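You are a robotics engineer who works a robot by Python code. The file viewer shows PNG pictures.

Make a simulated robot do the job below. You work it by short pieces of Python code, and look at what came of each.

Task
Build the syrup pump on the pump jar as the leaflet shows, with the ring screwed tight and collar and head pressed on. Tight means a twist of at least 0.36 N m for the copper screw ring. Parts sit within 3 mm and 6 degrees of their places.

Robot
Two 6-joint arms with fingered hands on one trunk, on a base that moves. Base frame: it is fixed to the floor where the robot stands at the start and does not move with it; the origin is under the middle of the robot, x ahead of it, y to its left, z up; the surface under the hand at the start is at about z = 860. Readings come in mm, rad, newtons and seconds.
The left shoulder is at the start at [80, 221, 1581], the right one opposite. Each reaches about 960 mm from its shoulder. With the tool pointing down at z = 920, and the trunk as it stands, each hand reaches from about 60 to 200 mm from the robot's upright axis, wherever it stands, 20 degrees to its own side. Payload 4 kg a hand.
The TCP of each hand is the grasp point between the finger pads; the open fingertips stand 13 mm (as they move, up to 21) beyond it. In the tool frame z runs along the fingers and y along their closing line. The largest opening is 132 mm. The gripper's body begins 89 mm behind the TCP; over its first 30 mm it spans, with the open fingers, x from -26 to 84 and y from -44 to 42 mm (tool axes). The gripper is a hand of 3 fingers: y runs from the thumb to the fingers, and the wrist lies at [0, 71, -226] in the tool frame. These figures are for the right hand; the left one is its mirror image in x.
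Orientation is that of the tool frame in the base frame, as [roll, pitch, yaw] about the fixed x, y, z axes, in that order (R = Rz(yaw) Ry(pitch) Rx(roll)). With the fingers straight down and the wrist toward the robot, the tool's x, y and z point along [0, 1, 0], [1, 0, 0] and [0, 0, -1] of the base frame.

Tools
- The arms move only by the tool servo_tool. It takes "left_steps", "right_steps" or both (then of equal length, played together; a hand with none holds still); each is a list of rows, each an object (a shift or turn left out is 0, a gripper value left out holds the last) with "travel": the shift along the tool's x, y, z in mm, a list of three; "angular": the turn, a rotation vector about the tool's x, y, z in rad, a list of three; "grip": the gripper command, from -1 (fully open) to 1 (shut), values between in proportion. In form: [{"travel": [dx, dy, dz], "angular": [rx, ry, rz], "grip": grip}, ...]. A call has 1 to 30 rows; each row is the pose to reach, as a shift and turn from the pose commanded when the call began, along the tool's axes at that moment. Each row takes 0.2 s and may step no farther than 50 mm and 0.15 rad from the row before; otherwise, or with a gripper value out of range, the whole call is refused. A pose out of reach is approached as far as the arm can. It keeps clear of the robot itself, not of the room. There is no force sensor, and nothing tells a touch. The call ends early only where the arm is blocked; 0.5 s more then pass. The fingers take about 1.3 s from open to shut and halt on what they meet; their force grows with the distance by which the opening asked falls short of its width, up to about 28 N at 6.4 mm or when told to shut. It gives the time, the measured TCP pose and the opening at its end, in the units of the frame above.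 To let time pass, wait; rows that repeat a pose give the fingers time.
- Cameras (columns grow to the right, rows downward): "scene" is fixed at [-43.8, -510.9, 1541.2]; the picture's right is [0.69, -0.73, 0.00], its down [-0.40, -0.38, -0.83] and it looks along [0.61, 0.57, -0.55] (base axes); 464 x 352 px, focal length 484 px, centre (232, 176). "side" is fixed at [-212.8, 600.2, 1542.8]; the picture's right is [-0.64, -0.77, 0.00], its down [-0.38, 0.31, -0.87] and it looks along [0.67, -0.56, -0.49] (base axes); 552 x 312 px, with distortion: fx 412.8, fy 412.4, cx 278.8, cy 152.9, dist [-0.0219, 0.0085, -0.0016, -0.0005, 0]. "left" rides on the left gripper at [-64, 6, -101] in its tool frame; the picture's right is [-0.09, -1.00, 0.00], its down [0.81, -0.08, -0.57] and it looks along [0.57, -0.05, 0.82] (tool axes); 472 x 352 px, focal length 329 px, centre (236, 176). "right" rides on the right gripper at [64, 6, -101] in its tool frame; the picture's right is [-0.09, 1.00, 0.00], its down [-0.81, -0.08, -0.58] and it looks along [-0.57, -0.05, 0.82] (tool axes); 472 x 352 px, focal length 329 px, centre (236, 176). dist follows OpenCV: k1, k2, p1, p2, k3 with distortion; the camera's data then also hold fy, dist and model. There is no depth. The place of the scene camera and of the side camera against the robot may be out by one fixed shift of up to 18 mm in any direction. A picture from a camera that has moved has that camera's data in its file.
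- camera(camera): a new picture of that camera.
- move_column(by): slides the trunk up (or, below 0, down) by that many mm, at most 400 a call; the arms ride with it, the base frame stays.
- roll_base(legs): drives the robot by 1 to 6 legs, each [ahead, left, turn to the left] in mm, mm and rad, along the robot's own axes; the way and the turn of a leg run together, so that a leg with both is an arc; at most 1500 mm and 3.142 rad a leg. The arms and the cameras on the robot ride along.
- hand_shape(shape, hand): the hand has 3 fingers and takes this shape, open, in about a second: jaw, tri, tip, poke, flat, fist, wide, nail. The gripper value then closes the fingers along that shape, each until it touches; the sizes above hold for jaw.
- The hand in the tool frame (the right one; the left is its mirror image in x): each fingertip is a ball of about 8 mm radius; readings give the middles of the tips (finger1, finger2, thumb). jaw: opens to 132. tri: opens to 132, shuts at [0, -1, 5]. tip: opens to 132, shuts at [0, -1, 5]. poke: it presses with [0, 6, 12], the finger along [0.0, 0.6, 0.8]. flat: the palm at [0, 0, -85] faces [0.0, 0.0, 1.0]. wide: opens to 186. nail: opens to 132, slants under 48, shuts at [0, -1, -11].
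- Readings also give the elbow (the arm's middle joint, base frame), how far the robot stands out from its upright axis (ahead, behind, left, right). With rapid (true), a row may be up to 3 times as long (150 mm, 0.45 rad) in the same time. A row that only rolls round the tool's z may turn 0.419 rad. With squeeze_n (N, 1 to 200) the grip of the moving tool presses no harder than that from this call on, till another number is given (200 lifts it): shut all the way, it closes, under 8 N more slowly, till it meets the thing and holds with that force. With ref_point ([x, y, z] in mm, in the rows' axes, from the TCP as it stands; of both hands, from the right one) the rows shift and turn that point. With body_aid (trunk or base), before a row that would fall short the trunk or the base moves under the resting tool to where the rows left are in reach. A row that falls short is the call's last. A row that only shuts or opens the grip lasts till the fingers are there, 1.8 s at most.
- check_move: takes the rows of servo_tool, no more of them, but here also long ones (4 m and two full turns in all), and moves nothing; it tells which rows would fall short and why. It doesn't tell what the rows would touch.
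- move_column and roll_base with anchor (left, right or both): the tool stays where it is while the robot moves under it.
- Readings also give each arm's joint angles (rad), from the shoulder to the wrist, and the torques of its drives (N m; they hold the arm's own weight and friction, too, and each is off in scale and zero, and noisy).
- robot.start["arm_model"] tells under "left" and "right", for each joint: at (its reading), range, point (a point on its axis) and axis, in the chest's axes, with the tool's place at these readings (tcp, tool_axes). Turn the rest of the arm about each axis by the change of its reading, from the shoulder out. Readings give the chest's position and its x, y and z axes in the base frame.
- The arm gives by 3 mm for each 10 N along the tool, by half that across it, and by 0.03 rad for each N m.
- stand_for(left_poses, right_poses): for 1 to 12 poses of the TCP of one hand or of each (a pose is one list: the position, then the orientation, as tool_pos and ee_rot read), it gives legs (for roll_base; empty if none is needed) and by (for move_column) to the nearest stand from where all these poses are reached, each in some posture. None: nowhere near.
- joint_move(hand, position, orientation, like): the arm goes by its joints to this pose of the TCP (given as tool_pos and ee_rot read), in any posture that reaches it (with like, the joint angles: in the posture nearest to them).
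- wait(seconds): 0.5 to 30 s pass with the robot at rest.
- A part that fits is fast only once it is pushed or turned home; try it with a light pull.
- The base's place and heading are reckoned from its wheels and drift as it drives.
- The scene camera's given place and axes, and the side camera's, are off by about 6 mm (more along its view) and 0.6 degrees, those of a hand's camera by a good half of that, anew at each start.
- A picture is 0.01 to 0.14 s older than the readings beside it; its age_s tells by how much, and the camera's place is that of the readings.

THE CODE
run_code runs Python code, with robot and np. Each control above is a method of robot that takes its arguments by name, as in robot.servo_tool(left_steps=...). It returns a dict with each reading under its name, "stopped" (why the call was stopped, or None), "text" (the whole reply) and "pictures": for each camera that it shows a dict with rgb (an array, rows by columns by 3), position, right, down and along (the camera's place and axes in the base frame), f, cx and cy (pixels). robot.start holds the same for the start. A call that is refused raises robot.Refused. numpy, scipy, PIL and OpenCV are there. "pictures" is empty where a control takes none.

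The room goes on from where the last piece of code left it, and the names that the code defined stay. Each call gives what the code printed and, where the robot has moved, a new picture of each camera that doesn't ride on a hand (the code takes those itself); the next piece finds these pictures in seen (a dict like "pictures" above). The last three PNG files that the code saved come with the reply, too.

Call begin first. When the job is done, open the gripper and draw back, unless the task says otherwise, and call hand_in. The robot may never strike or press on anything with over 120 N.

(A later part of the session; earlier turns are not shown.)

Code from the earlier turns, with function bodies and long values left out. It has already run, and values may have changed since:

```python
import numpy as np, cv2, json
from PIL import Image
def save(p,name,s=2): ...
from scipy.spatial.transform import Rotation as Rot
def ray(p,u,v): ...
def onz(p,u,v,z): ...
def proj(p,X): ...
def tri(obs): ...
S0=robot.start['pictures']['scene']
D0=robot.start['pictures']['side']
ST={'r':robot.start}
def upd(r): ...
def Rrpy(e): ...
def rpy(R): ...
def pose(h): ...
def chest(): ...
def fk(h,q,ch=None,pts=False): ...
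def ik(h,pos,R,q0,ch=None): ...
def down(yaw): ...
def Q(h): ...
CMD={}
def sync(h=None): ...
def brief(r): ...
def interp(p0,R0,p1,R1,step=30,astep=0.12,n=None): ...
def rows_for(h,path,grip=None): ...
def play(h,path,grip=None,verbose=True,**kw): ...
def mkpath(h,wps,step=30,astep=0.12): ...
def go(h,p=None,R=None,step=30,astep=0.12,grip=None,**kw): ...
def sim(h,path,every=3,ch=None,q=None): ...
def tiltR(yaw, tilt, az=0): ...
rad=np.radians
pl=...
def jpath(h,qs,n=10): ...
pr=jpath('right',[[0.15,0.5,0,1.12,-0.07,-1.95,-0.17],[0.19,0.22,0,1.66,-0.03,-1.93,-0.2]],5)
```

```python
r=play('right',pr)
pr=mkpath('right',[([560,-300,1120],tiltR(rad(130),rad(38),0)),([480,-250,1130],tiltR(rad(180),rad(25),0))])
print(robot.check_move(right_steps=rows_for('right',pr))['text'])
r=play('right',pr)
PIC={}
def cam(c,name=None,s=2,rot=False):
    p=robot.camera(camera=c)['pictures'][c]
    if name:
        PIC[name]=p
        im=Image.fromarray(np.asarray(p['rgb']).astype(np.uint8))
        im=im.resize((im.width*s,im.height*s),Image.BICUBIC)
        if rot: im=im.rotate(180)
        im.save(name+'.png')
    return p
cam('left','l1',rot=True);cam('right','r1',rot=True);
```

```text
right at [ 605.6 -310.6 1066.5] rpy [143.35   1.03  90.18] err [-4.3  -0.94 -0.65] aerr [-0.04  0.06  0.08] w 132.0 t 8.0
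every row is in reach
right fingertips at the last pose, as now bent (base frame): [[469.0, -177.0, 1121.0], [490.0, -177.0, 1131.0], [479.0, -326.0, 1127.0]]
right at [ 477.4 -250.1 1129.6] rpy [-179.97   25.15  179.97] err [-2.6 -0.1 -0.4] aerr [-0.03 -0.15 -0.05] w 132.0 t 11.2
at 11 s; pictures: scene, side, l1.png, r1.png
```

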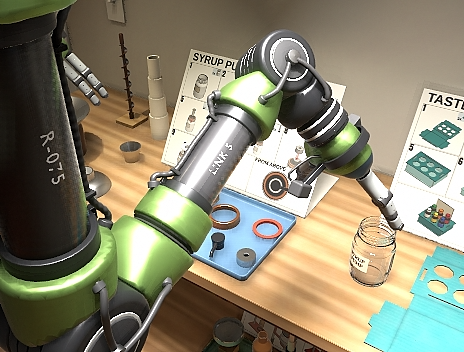

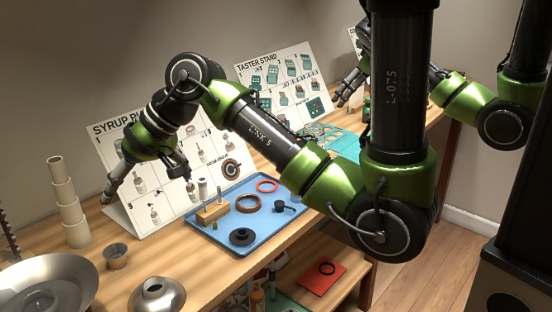

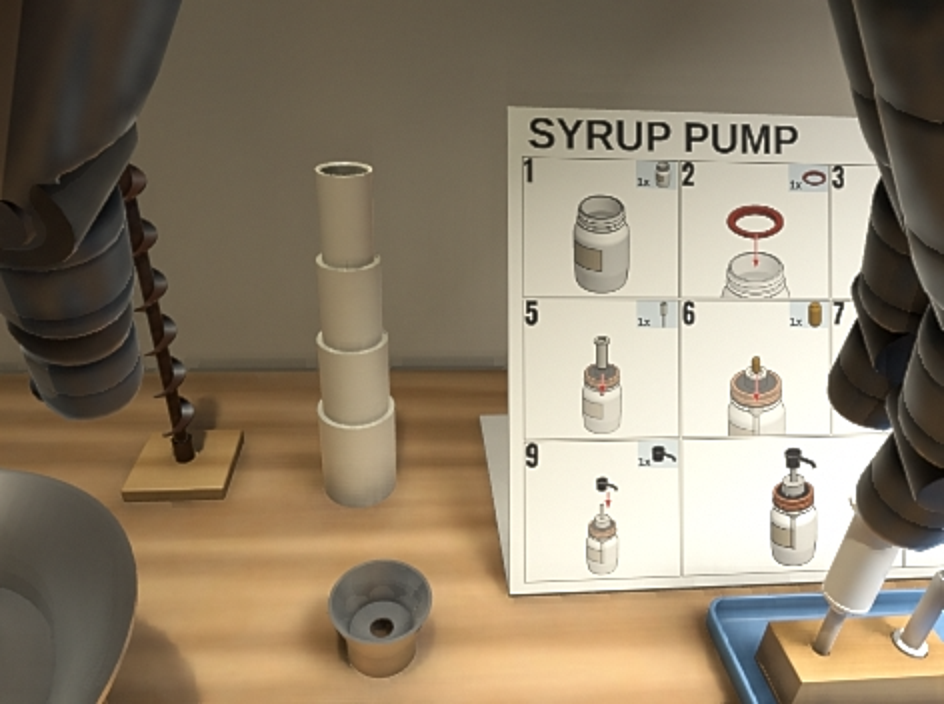

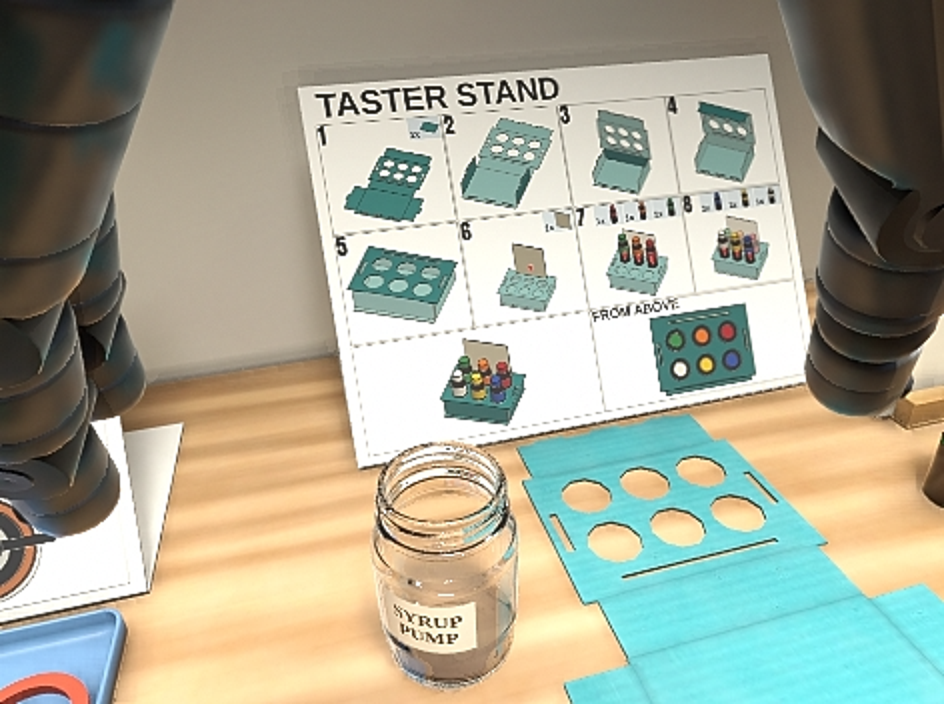

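```python
def R2(u,v,s=2,W=472,H=352):  # from rotated, enlarged picture to raw pixel
    return (W-1-((u+0.5)/s-0.5),H-1-((v+0.5)/s-0.5))
TL,e=tri([(seen['scene'],191,49),(PIC['l1'],*R2(508,106)),(D0,258/3,378/3)]);print(TL,e)
BL,e=tri([(S0,485/3,485/3),(PIC['l1'],*R2(510,595)),(D0,421/3,718/3)]);print(BL,e)
BR,e=tri([(S0,918/3,652/3),(PIC['r1'],*R2(148,594))]);print(BR,e)
brief(ST['r']);print(chest(),ST['r']['robot x, y, heading'])
def camframe(h):
    p=PIC['l1' if h=='left' else 'r1'];P,R=pose(h)
    return R.T@(np.array(p['position'])-P), R.T@np.c_[p['right'],p['down'],p['along']]
CF={h:camframe(h) for h in ('left','right')};print(CF)
def lookpose(h,target,d,along,flip=True,up=(0,0,1)):
    a=np.array(along,float);a/=np.linalg.norm(a)
    r=np.cross(a,up);r/=np.linalg.norm(r);dn=np.cross(a,r)
    if flip: r,dn=-r,-dn
    Rc=np.c_[r,dn,a];t,C=CF[h]
    U,_,Vt=np.linalg.svd(Rc@C.T);R=U@Vt
    return np.array(target)-a*d-R@t,R
ex=(BR-BL);W=np.linalg.norm(ex);ex/=W;ey=TL-BL;ey-=ex*(ex@ey);H=np.linalg.norm(ey);ey/=H;nz=np.cross(ex,ey);print(W,H,ex,ey,nz)
for a,b in ((.5,.5),(.27,.68),(.73,.68),(.73,.25),(.3,.25)):
    p,R=lookpose('left',BL+ex*W*a+ey*H*b,230,-nz);print(p,np.degrees(rpy(R)),ik('left',p,R,Q('left')))
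```

```text
[ 756.83  387.84 1124.87] [array([0.1, 1.8]), array([2.2, 1.5]), array([ 0.4, -1.3])]
[608.95 362.65 863.59] [array([-0.9,  2.3]), array([2. , 2.2]), array([ 0.2, -1.9])]
[624.13 -87.7  922.78] [array([-0.3, -0. ]), array([-0.6,  0.3])]
t=11.2 stopped=None
 left: [ 428.7  381.2 1130.1] rpy [179.79 -25.1    0.11] w=131.8 q=[ 0.34 -0.24  0.    2.3  -0.53 -1.44 -1.85]
 right: [ 477.4 -250.1 1129.6] rpy [-179.97   25.15  179.97] w=132.0 q=[-0.13 -0.14  0.    2.21 -0.76 -1.7  -1.52]
(array([   2.1,   -0.4, 1580.5]), array([[ 1.,  0.,  0.],
       [ 0.,  1.,  0.],
       [-0., -0.,  1.]])) [-2.6, 1.2, -0.001]
{'left': (array([ -64.69,    6.16, -100.73]), array([[-0.09,  0.81,  0.57],
       [-1.  , -0.08, -0.05],
       [ 0.  , -0.58,  0.82]])), 'right': (array([  62.87,    6.08, -100.45]), array([[-0.09, -0.81, -0.57],
       [ 1.  , -0.08, -0.05],
       [-0.  , -0.58,  0.82]]))}
454.48113053861937 300.9588403241982 [ 0.03 -0.99  0.13] [0.49 0.13 0.86] [-0.87  0.03  0.49]
[ 591.83  161.17 1072.63] [-177.46  -25.4    -8.15] (array([-0.3 ,  0.13,  0.  ,  1.72, -0.8 , -1.56, -1.36]), np.float64(4.424843445494551e-14))
[ 614.87  271.79 1105.72] [-177.46  -25.4    -8.15] (array([-0.03,  0.16,  0.  ,  1.78, -0.7 , -1.45, -1.6 ]), np.float64(2.852307734808419e-13))
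[ 621.86   64.63 1132.95] [-177.46  -25.4    -8.15] (array([-0.47,  0.34,  0.  ,  1.62, -0.85, -1.75, -1.32]), np.float64(7.391258660485557e-13))
[ 558.47   47.82 1021.38] [-177.46  -25.4    -8.15] (array([-0.57,  0.17,  0.  ,  1.53, -0.84, -1.64, -1.06]), np.float64(2.2330501963802815e-13))
[551.94 241.48 995.93] [-177.46  -25.4    -8.15] (array([-0.12, -0.03,  0.  ,  1.68, -0.77, -1.29, -1.34]), np.float64(4.502244891622255e-13))
at 11 s; pictures: none, as the robot has not moved
```

```python
BR=onz(PIC['r1'],*R2(148,594),861);print(BR,onz(PIC['l1'],*R2(510,595),861))
BL=onz(PIC['l1'],*R2(510,595),861)
ex=(BR-BL);W=np.linalg.norm(ex);ex/=W;ey=TL-BL;ey-=ex*(ex@ey);H=np.linalg.norm(ey);ey/=H;nz=np.cross(ex,ey);print(W,H,ex,ey,nz)
p,R=lookpose('left',BL+ex*W*.5+ey*H*.5,340,-nz);print(p)
go('left',p,R);cam('left','l2',3,rot=True)
p,R=lookpose('left',BL+ex*W*.27+ey*H*.62,210,-nz);print(p)
go('left',p,R);cam('left','l3',3,rot=True)
p,R=lookpose('left',BL+ex*W*.73+ey*H*.62,210,-nz);print(p)
go('left',p,R);cam('left','l4',3,rot=True);
```

```text
[679.93 -51.5  861.  ] [608.03 359.96 861.  ]
417.6943947058272 304.211537255998 [ 0.17 -0.99  0.  ] [0.49 0.09 0.87] [-0.85 -0.15  0.5 ]
[ 527.93  134.16 1098.29]
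left at [ 526.7  134.8 1097.5] rpy [-177.62  -24.64    4.3 ] err [-1.23  0.64 -0.79] aerr [-0.11  0.23  0.17] w 131.8 t 14.2
[ 640.37  251.34 1065.26]
left at [ 638.1  252.  1066.2] rpy [-177.56  -24.69    4.24] err [-2.27  0.66  0.94] aerr [-0.05  0.18  0.14] w 131.8 t 16.2
[ 673.44   62.07 1065.26]
left at [ 670.3   61.4 1065.2] rpy [-177.22  -24.87    4.24] err [-3.14 -0.67 -0.06] aerr [0.27 0.03 0.28] w 131.8 t 18.2
at 18 s; pictures: scene, side, l2.png, l3.png, l4.png
```

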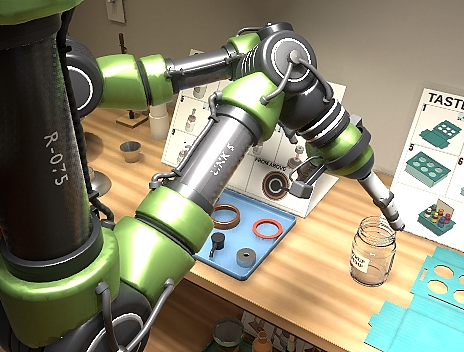

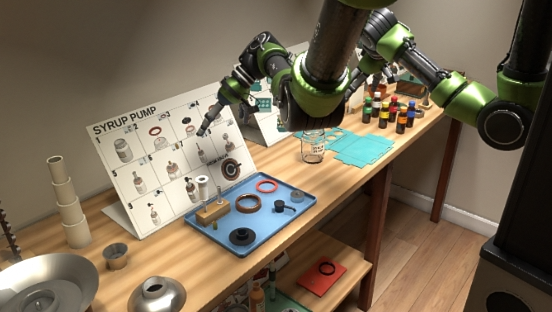

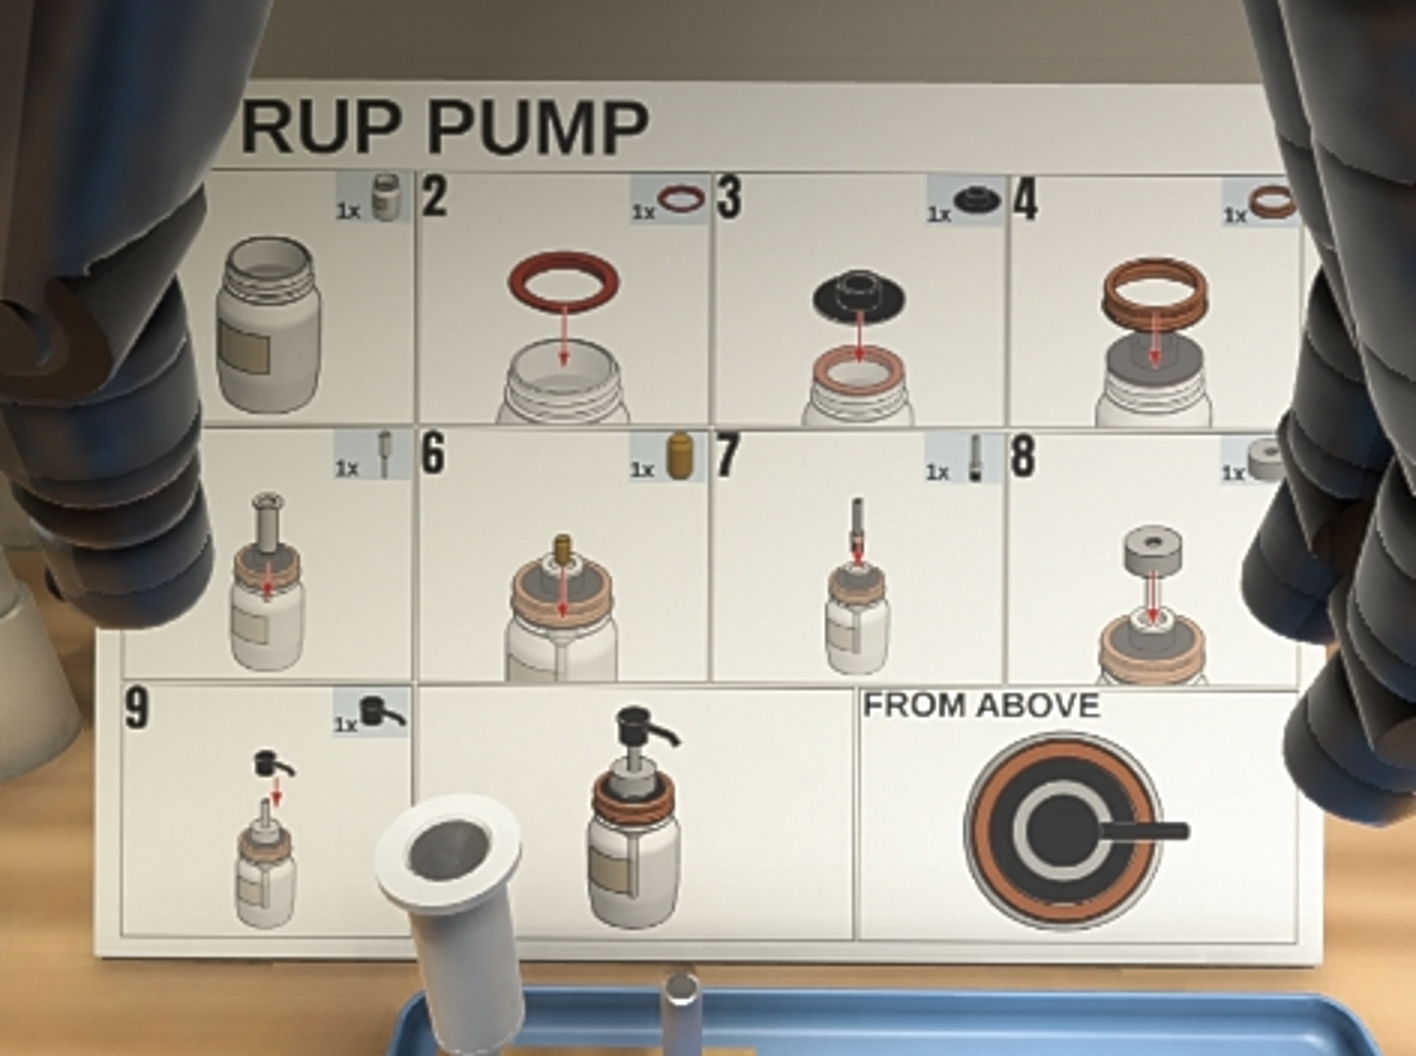

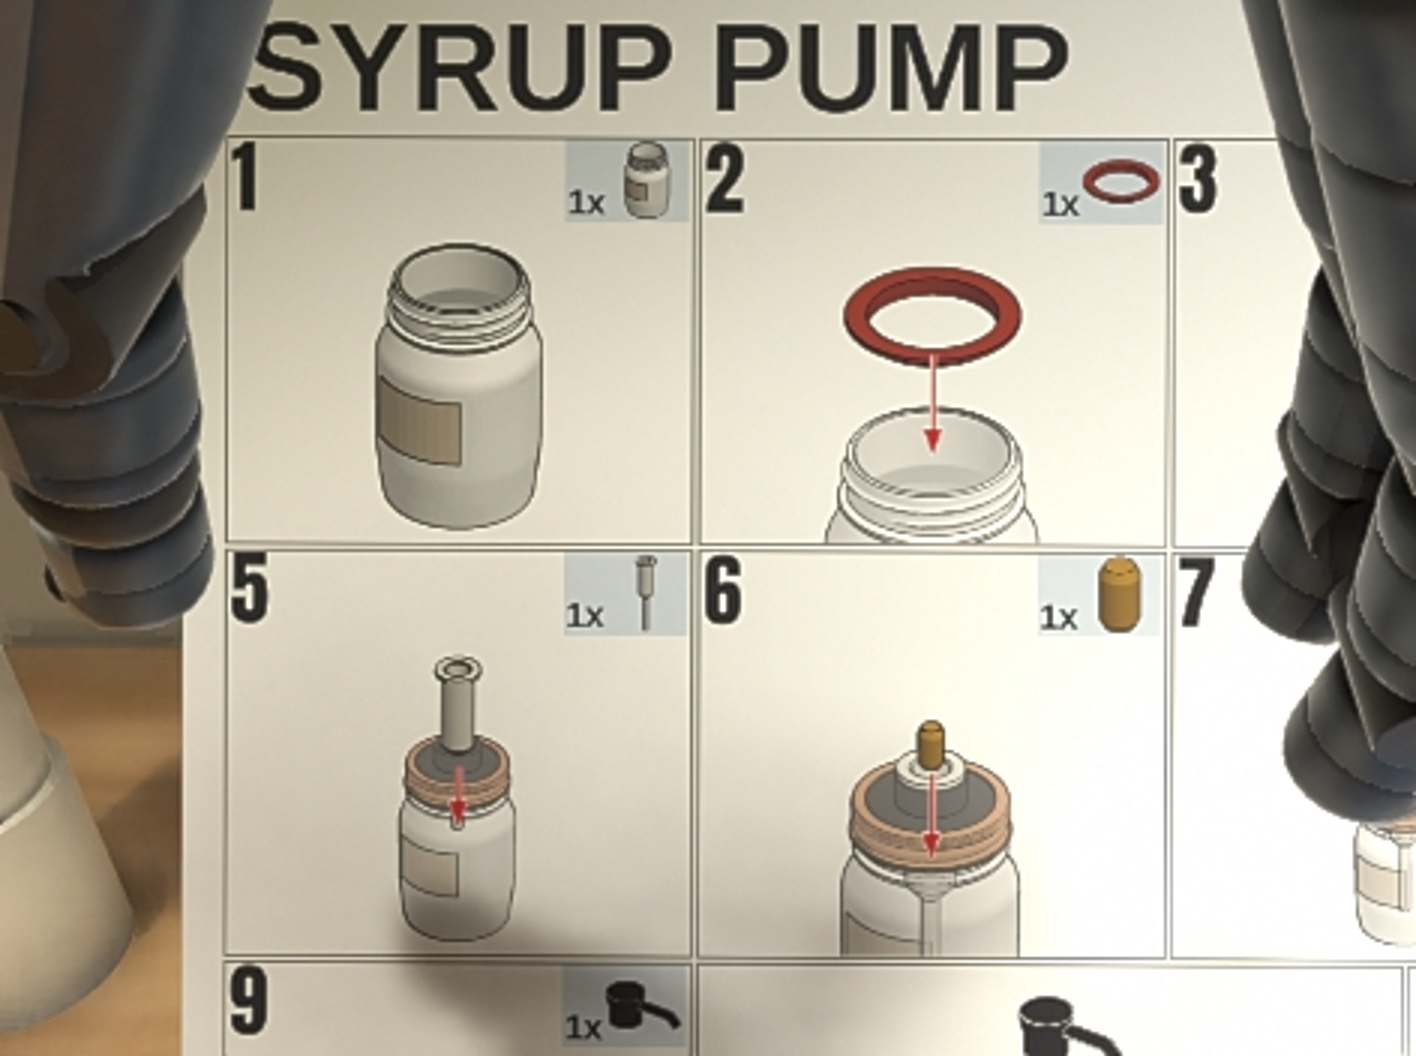

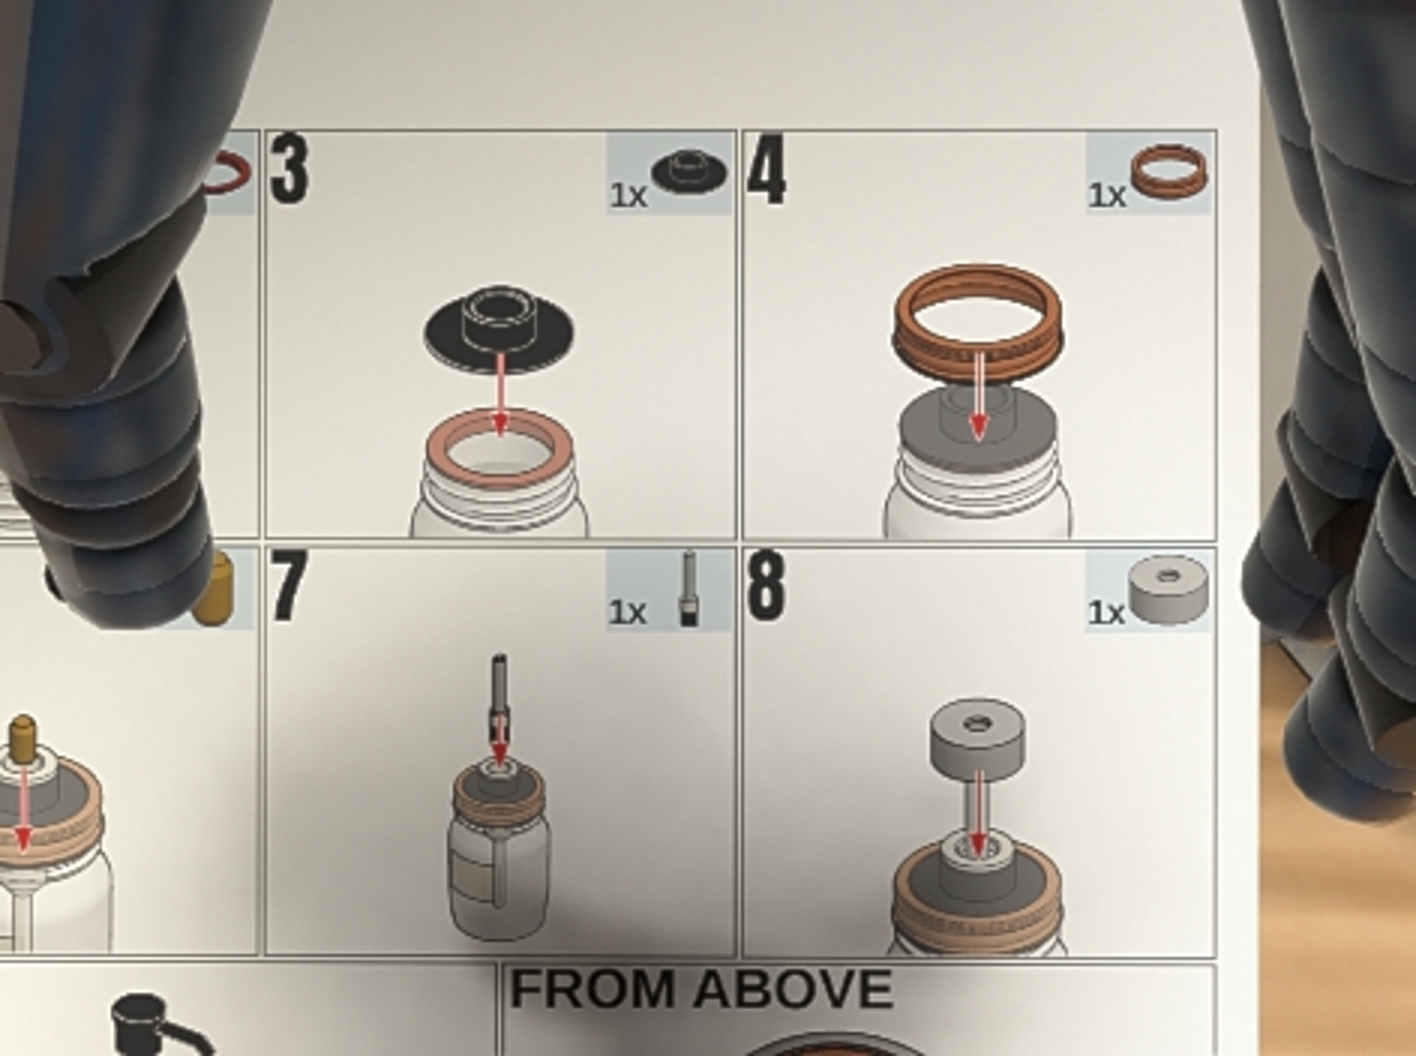

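```python
go('left',[480,150,1130],tiltR(0,rad(20),0))
print(ST['r']['stands out'],ST['r']['robot x, y, heading'],chest()[0])
for (u,v) in ((0,540),(400,712),(800,880),(1200,1050)): print(onz(S0,u/3,v/3,860))
for (u,v) in ((620,936),(1000,612),(1433,250)): print(onz(D0,u/3,v/3,860))
def chs(bx,by,th,dz=0): return np.array([bx+4,by,1581+dz]),Rot.from_rotvec([0,0,th]).as_matrix()
for st in ((60,-170,0,0),(60,-170,0,-60)):
  print('STAND',st)
  for P in ([621,-230,985],[621,-230,1060],[621,-230,1130],[590,-15,872],[455,172,880],[570,210,960]):
    out=[]
    q=np.array([-0.3,0.3,0,1.2,-0.7,-1.5,-1.4])
    for y in (30,15,0,-30,-60,-90,-105,-120):
        q,e=ik('left',np.array(P),down(rad(y)),q,chs(*st));out.append(f"{y}:{e:.0f}({q[3]:.1f},{q[5]:.2f},{q[6]:.1f})")
    print(P,' '.join(out))
```

```text
left at [ 479.5  150.1 1130.1] rpy [-179.91  -20.17   -0.23] err [-0.5  0.1  0.1] aerr [ 0.09 -0.17 -0.2 ] w 131.8 t 20.3
[502.0, 290.0, 315.0, 338.0] [-2.6, 1.2, -0.001] [   3.    -0.5 1581.7]
[287.01 602.23 860.  ]
[383.6  182.23 860.  ]
[ 457.58 -126.4   860.  ]
[ 513.64 -365.87  860.  ]
[313.5  351.99 860.  ]
[ 405.26 -108.72  860.  ]
[  639.83 -1365.5    860.  ]
STAND (60, -170, 0, 0)
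[621, -230, 985] 30:1(0.2,-1.77,-0.4) 15:3(0.0,-1.62,-0.6) 0:11(0.0,-1.55,-0.8) -30:31(0.0,-1.34,-1.2) -60:53(0.0,-1.08,-1.6) -90:73(0.0,-0.78,-2.1) -105:79(0.0,-0.65,-2.6) -120:82(0.0,-0.60,-3.0)
[621, -230, 1060] 30:21(0.4,-2.01,-0.5) 15:21(0.7,-2.01,-0.8) 0:1(1.0,-2.01,-1.1) -30:0(1.2,-1.76,-1.6) -60:0(1.4,-1.48,-2.0) -90:0(1.5,-1.24,-2.5) -105:0(1.5,-1.16,-2.8) -120:21(1.5,-1.13,-3.0)
[621, -230, 1130] 30:38(0.0,-2.01,-0.5) 15:44(0.0,-1.95,-0.7) 0:52(0.0,-1.86,-0.9) -30:74(0.0,-1.65,-1.4) -60:97(0.0,-1.40,-1.8) -90:117(0.0,-1.14,-2.4) -105:123(0.0,-1.05,-2.7) -120:127(0.0,-1.02,-3.0)
[590, -15, 872] 30:0(0.7,-1.70,-0.7) 15:0(0.8,-1.62,-0.9) 0:0(0.9,-1.51,-1.1) -30:0(1.1,-1.23,-1.6) -60:0(1.2,-0.90,-2.1) -90:0(1.3,-0.67,-2.9) -105:30(1.3,-0.63,-3.0) -120:69(1.3,-0.56,-3.0)
[455, 172, 880] 30:0(1.4,-1.65,-1.2) 15:0(1.5,-1.50,-1.4) 0:0(1.5,-1.33,-1.6) -30:0(1.6,-0.97,-2.1) -60:0(1.6,-0.70,-2.8) -90:60(1.6,-0.59,-3.0) -105:94(1.6,-0.50,-3.0) -120:126(1.6,-0.37,-3.0)
[570, 210, 960] 30:0(1.3,-1.76,-1.3) 15:0(1.4,-1.61,-1.5) 0:0(1.4,-1.45,-1.7) -30:0(1.5,-1.14,-2.2) -60:0(1.6,-0.93,-2.9) -90:75(1.6,-0.83,-3.0) -105:116(1.6,-0.72,-3.0) -120:155(1.6,-0.54,-3.0)
STAND (60, -170, 0, -60)
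[621, -230, 985] 30:15(0.4,-2.01,-0.5) 15:11(0.7,-2.01,-0.8) 0:0(1.0,-1.97,-1.1) -30:0(1.2,-1.73,-1.5) -60:0(1.3,-1.45,-2.0) -90:0(1.5,-1.20,-2.5) -105:0(1.5,-1.12,-2.8) -120:20(1.5,-1.09,-3.0)
[621, -230, 1060] 30:36(0.0,-1.99,-0.5) 15:42(0.0,-1.93,-0.7) 0:50(0.0,-1.84,-0.9) -30:71(0.0,-1.63,-1.3) -60:95(0.0,-1.38,-1.8) -90:115(0.0,-1.12,-2.3) -105:121(0.0,-1.03,-2.7) -120:124(0.0,-0.99,-3.0)
[621, -230, 1130] 30:125(1.4,-2.01,-0.9) 15:98(1.4,-2.01,-1.2) 0:67(1.4,-2.01,-1.4) -30:1(1.5,-2.01,-1.8) -60:0(1.6,-1.75,-2.2) -90:0(1.7,-1.56,-2.7) -105:0(1.8,-1.50,-2.9) -120:27(1.8,-1.47,-3.0)
[590, -15, 872] 30:0(1.1,-1.91,-0.8) 15:0(1.1,-1.81,-1.1) 0:0(1.2,-1.68,-1.3) -30:0(1.4,-1.38,-1.7) -60:0(1.5,-1.06,-2.2) -90:0(1.5,-0.85,-2.9) -105:34(1.5,-0.81,-3.0) -120:76(1.5,-0.74,-3.0)
[455, 172, 880] 30:0(1.6,-1.79,-1.3) 15:0(1.7,-1.63,-1.5) 0:0(1.7,-1.46,-1.7) -30:0(1.8,-1.11,-2.2) -60:0(1.8,-0.87,-2.9) -90:66(1.8,-0.76,-3.0) -105:101(1.8,-0.65,-3.0) -120:134(1.8,-0.52,-3.0)
[570, 210, 960] 30:0(1.5,-1.89,-1.4) 15:0(1.5,-1.74,-1.6) 0:0(1.6,-1.59,-1.9) -30:0(1.7,-1.29,-2.3) -60:0(1.8,-1.11,-2.9) -90:81(1.8,-1.00,-3.0) -105:124(1.8,-0.89,-3.0) -120:165(1.8,-0.70,-3.0)
at 20 s; pictures: scene, side
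```

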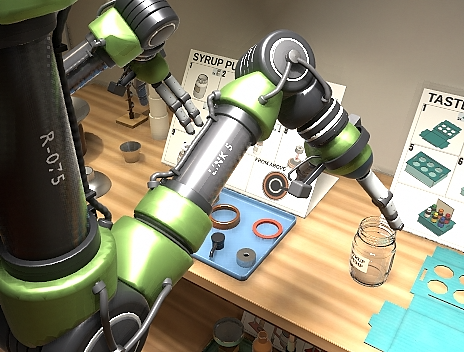

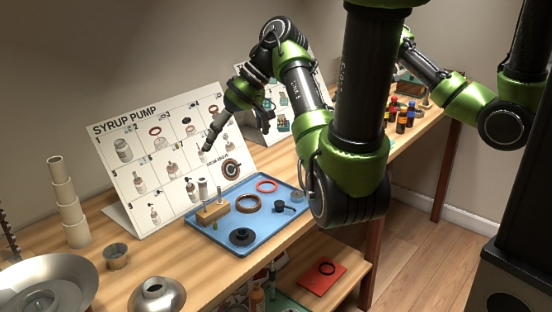

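```python
r=upd(robot.roll_base(legs=[[10,-170,0]]));brief(r);print(r['robot x, y, heading'],r['stands out'],chest()[0]);sync()
def ikb(h,p,R,ch=None):
    best=None
    sg=1 if h=='left' else -1
    for q0 in (Q(h),[-0.3,0.3,0,1.3,-0.7,-1.5,-1.4],[0,0.1,0,1.8,-0.6,-1.5,-2.2],[0,0.2,0,1.5,0.6,-1.5,1.5]):
        q,e=ik(h,np.array(p,float),R,q0,ch)
        if best is None or e<best[1]-0.01: best=(q,e)
        if e<0.01: break
    return best
for P in ([621,-230,985],[621,-230,1060],[621,-230,1130],[590,-15,872],[455,172,880],[570,210,960]):
    out=[]
    for y in (30,15,0,-30,-60,-90,-105,-120):
        q,e=ikb('left',np.array(P),down(rad(y)));out.append(f"{y}:{e:.0f}({q[3]:.1f},{q[5]:.2f},{q[6]:.1f})")
    print(P,' '.join(out))
```

```text
t=22.4 stopped=None
 left: [ 489.3  -17.3 1131.1] rpy [-179.74  -20.05    0.  ] w=131.8 q=[-0.42 -0.01  0.    2.1  -0.85 -1.96 -1.42]
 right: [ 489.6 -418.3 1129.2] rpy [ 179.79   25.1  -179.97] w=132.0 q=[-0.13 -0.14  0.    2.21 -0.75 -1.69 -1.52]
[9.0, -164.4, 0.004] [503.0, 290.0, 313.0, 339.0] [  12.7 -170.3 1580.7]
[621, -230, 985] 30:26(0.2,-1.69,-0.5) 15:20(0.2,-1.62,-0.7) 0:12(0.2,-1.54,-0.9) -30:0(0.6,-1.43,-1.4) -60:0(0.9,-1.20,-1.9) -90:0(1.1,-0.95,-2.5) -105:0(1.1,-0.87,-2.8) -120:9(1.1,-0.85,3.0)
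[621, -230, 1060] 30:4(0.2,-1.86,-0.5) 15:0(0.4,-1.89,-0.8) 0:0(0.6,-1.85,-1.0) -30:0(0.9,-1.65,-1.5) -60:0(1.2,-1.39,-2.0) -90:0(1.3,-1.16,-2.6) -105:0(1.3,-1.09,-2.9) -120:13(1.3,-1.07,3.0)
[621, -230, 1130] 30:11(0.0,-1.92,-0.5) 15:18(0.4,-2.01,-0.8) 0:8(0.9,-2.01,-1.2) -30:0(1.1,-1.80,-1.7) -60:0(1.3,-1.54,-2.1) -90:0(1.5,-1.33,-2.6) -105:0(1.5,-1.27,-2.9) -120:16(1.5,-1.25,3.0)
[590, -15, 872] 30:10(0.2,-1.46,-0.6) 15:2(0.2,-1.37,-0.8) 0:0(0.5,-1.38,-1.1) -30:0(0.9,-1.15,-1.5) -60:0(1.0,-0.84,-2.1) -90:0(1.1,-0.62,-2.9) -105:0(1.1,-0.62,2.9) -120:0(1.1,-0.71,2.4)
[455, 172, 880] 30:0(1.2,-1.64,-1.1) 15:0(1.3,-1.50,-1.3) 0:0(1.4,-1.34,-1.6) -30:0(1.5,-0.99,-2.0) -60:0(1.5,-0.72,-2.8) -90:0(1.5,-0.76,2.6) -105:0(1.5,-0.90,2.2) -120:0(1.4,1.07,-1.2)
[570, 210, 960] 30:0(1.0,-1.71,-1.2) 15:0(1.1,-1.57,-1.5) 0:0(1.2,-1.43,-1.7) -30:0(1.4,-1.12,-2.2) -60:0(1.4,-0.91,-2.8) -90:0(1.4,-0.94,2.7) -105:0(1.4,-1.05,2.3) -120:0(1.3,1.19,-1.1)
at 22 s; pictures: scene, side
```

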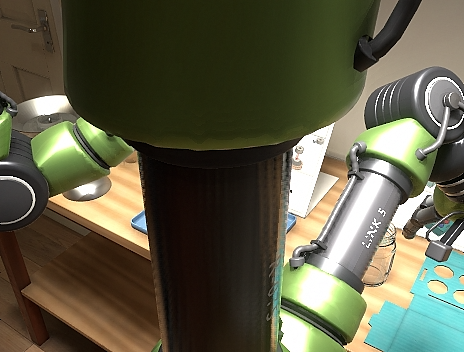

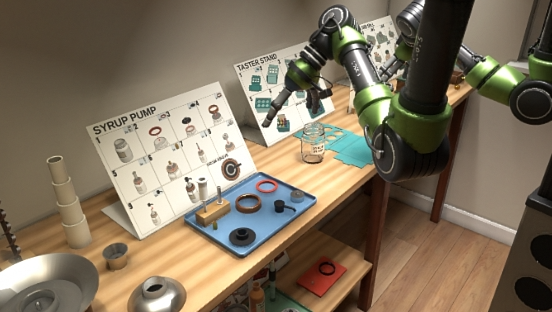

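```python
print(tri([(PIC['l2'],*R2(448,852,3)),(S0,566/3,440/3),(seen['side'],202,180)]))
r=upd(robot.move_column(by=-45));brief(r);sync()
go('left',[440,60,1060],tiltR(0,rad(-8),0));cam('left','t1',3,rot=True)
go('left',[440,170,1030],tiltR(0,rad(0),0));cam('left','t2',3,rot=True)
go('left',[470,0,990],tiltR(0,rad(0),0));cam('left','t3',3,rot=True);
```

```text
(array([567.  , 200.58, 991.62]), [array([2.3, 3.1]), array([-0.6,  2.7]), array([-0.4, -1.7])])
t=23.7 stopped=None
 left: [ 489.3  -15.1 1085.9] rpy [-179.85  -20.05    0.06] w=131.8 q=[-0.42 -0.01  0.    2.1  -0.85 -1.95 -1.41]
 right: [ 489.3 -417.  1083.9] rpy [ 179.91   25.21 -179.91] w=132.0 q=[-0.13 -0.14  0.    2.21 -0.75 -1.69 -1.52]
left at [ 474.9    8.  1078.3] rpy [-179.97  -12.03   -0.4 ] err [ 34.9 -52.   18.3] aerr [ -0.04 -20.03  -0.4 ] w 131.8 t 24.7
left at [ 485.   119.  1048.1] rpy [-179.74  -19.88   -0.4 ] err [ 45.  -51.   18.1] aerr [  0.19 -19.88  -0.35] w 131.8 t 26.6
left at [ 524.7  -52.6 1023.8] rpy [-179.62  -19.88   -0.34] err [ 54.7 -52.6  33.8] aerr [  0.31 -19.88  -0.27] w 131.8 t 28.4
at 28 s; pictures: scene, side, t1.png, t2.png, t3.png
```

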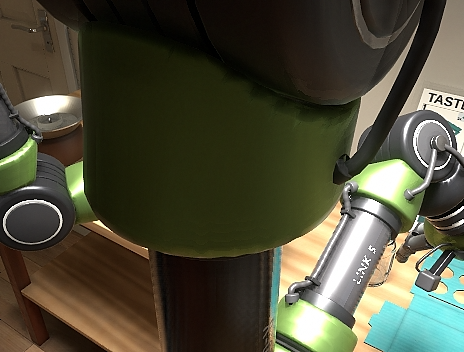

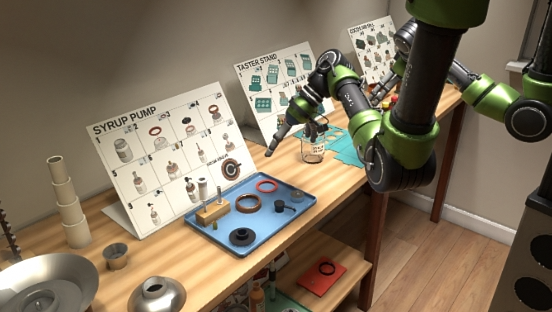

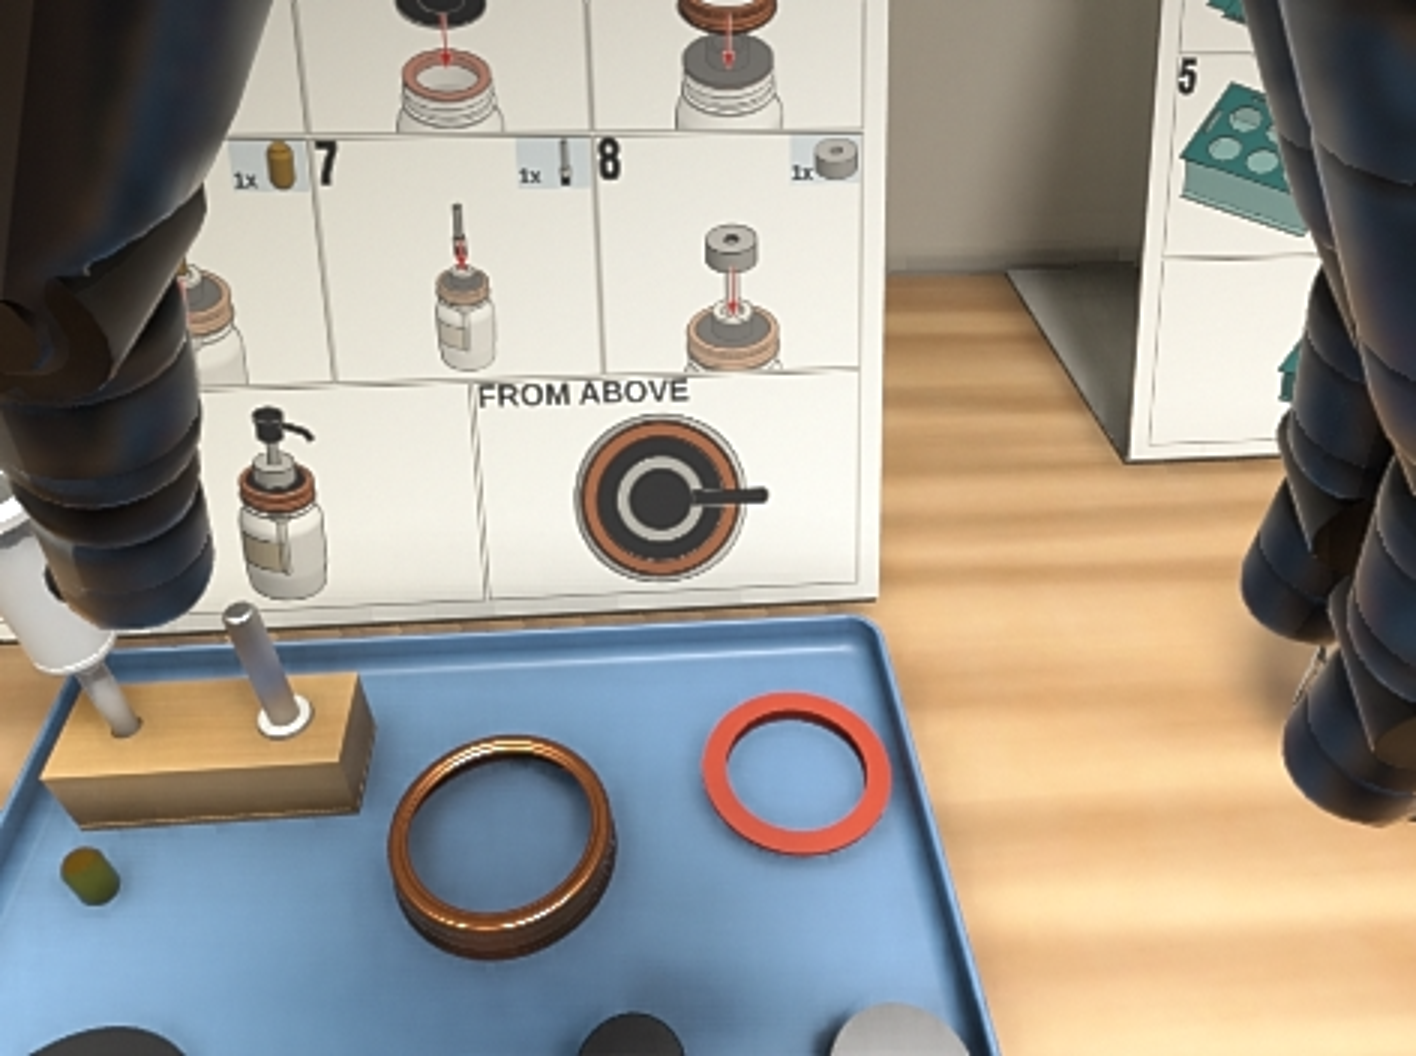

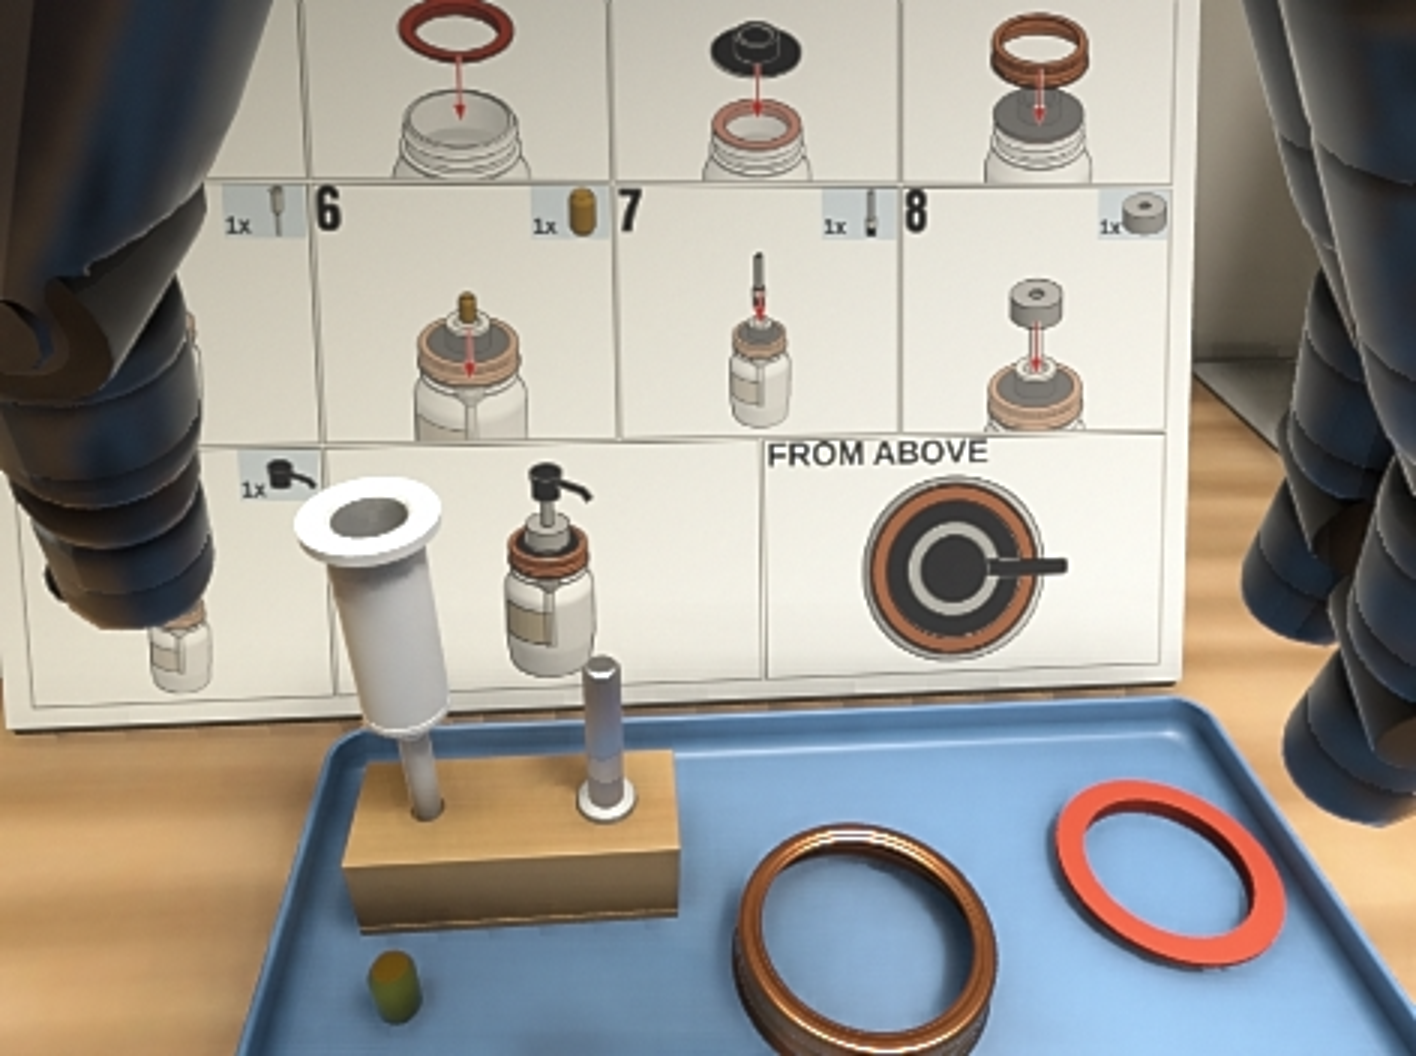

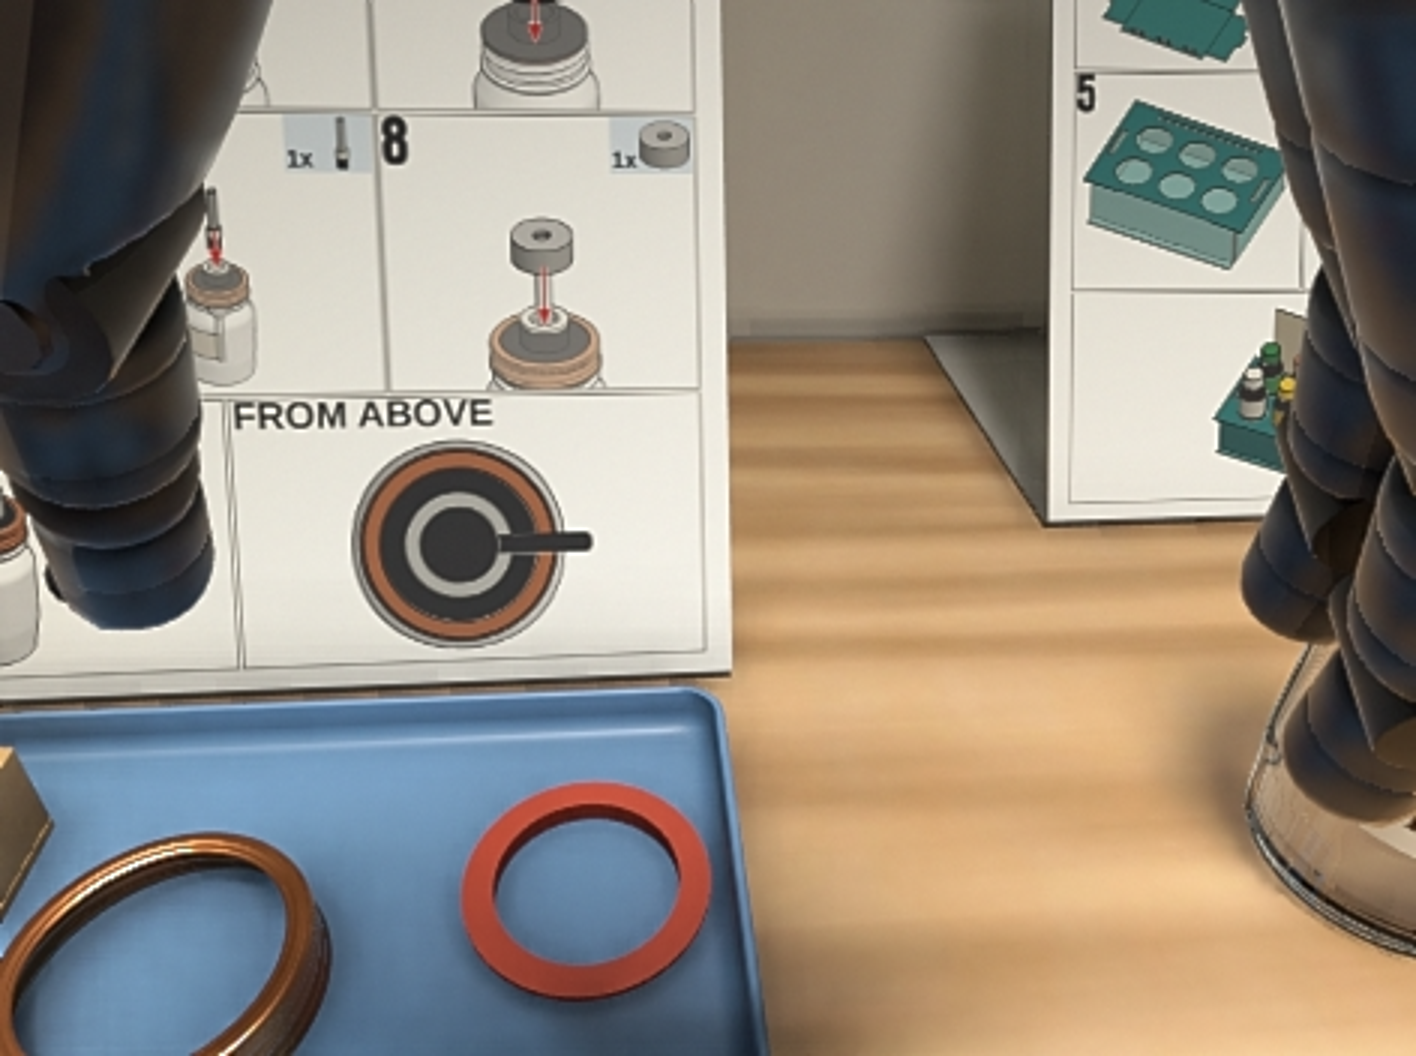

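```python
print(ST['r']['text'][:300])
class Abort(Exception): pass
def play(h,path,grip=None,verbose=True,check=True,tol=10,**kw):
    for i in range(0,len(path),30):
        seg=path[i:i+30];rows=rows_for(h,seg,grip)
        if check:
            t=robot.check_move(**{h+'_steps':rows})['text']
            if 'every row is in reach' not in t: raise Abort('NOT IN REACH: '+t)
        r=upd(robot.servo_tool(**{h+'_steps':rows},**kw))
        CMD[h]=seg[-1]
        p,R=pose(h);e=np.linalg.norm(p-CMD[h][0]);ea=np.degrees(np.linalg.norm(Rot.from_matrix(R@CMD[h][1].T).as_rotvec()))
        if r['stopped'] or e>tol or ea>4 or 'short' in r['text'].split('\n')[0]:
            print(r['text'][:500]);want=CMD[h][0];sync(h);raise Abort(f"stopped={r['stopped']} e={e:.1f} ea={ea:.1f} at {p} wanted {want}")
    if verbose:
        p,R=pose(h); print(h,'at',p,'rpy',np.degrees(rpy(R)),'err',p-CMD[h][0],'aerr',np.degrees(Rot.from_matrix(R@CMD[h][1].T).as_rotvec()),'w',r[h+'_gripper_width'],'t',r['t'])
    return r
def mv(h,p=None,R=None,step=30,astep=0.12,fine=False,via=(),**kw):
    # free-air move, relative to the measured pose
    pc,Rc=CMD[h];p=pc if p is None else np.array(p,float);R=Rc if R is None else R
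    sync(h);r=play(h,mkpath(h,list(via)+[(p,R)],step,astep),verbose=not fine,**kw)
    if fine:
        for k in range(3):
            pm,Rm=pose(h)
            if np.linalg.norm(pm-p)<0.45 and np.linalg.norm(Rot.from_matrix(Rm@R.T).as_rotvec())<0.005: break
            sync(h);r=play(h,[(p,R)]*2,verbose=False,check=False)
        pm,Rm=pose(h);print(h,'at',pm,'rpy',np.degrees(rpy(Rm)),'err',pm-p,'w',r[h+'_gripper_width'],'t',r['t'])
    CMD[h]=(p,R)
    return r
sync();brief(ST['r'])
def cam(c,name=None,s=2,rot=None,save=True):
    p=dict(robot.camera(camera=c)['pictures'][c])
    if c in('left','right'): p['hand']=c;p['pose']=pose(c)
    if name:
        PIC[name]=p
        if save:
            im=Image.fromarray(np.asarray(p['rgb']).astype(np.uint8))
            im=im.resize((im.width*s,im.height*s),Image.BICUBIC)
            if rot or (rot is None and c in('left','right')): im=im.rotate(180)
            im.save(name+'.png')
    return p
mv('left',[450,0,1000],tiltR(rad(-20),rad(0),0));cam('left','t4',3)
mv('left',[410,150,970],tiltR(rad(-10),rad(0),0));cam('left','t5',3)
mv('left',[440,0,950],tiltR(rad(-10),rad(0),0));cam('left','t6',3);
```

```text
t: 28.4
left_tool_pos: [524.7, -52.6, 1023.8]
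left_ee_rot: [-3.135, -0.347, -0.006]
left_gripper_width: 131.8
left_shape: jaw
left_fingertips: [[-11.9, 73.3, 5.1], [12.3, 73.6, 4.9], [0.1, -75.5, 4.3]]
left_joint angles: [-0.464, 0.061, 0.0, 1.822, -0.808, -1.843, -1.23]
left_joint torques: [-0.66, 
t=28.4 stopped=None
 left: [ 524.7  -52.6 1023.8] rpy [-179.62  -19.88   -0.34] w=131.8 q=[-0.46  0.06  0.    1.82 -0.81 -1.84 -1.23]
 right: [ 489.4 -415.7 1084. ] rpy [ 179.91   25.1  -179.91] w=132.0 q=[-0.13 -0.14  0.    2.21 -0.75 -1.69 -1.52]
left at [451.8   0.9 996.2] rpy [179.68  -0.11 -20.17] err [ 1.8  0.9 -3.8] aerr [-0.34  0.   -0.17] w 131.8 t 29.9
left at [408.  149.2 971.3] rpy [179.91   0.06  -9.91] err [-2.  -0.8  1.3] aerr [-0.08  0.07  0.09] w 131.8 t 31.7
left at [441.2   0.2 948.8] rpy [-179.74    0.06   -9.85] err [ 1.2  0.2 -1.2] aerr [0.27 0.01 0.14] w 131.8 t 33.4
at 33 s; pictures: scene, side, t4.png, t5.png, t6.png
```

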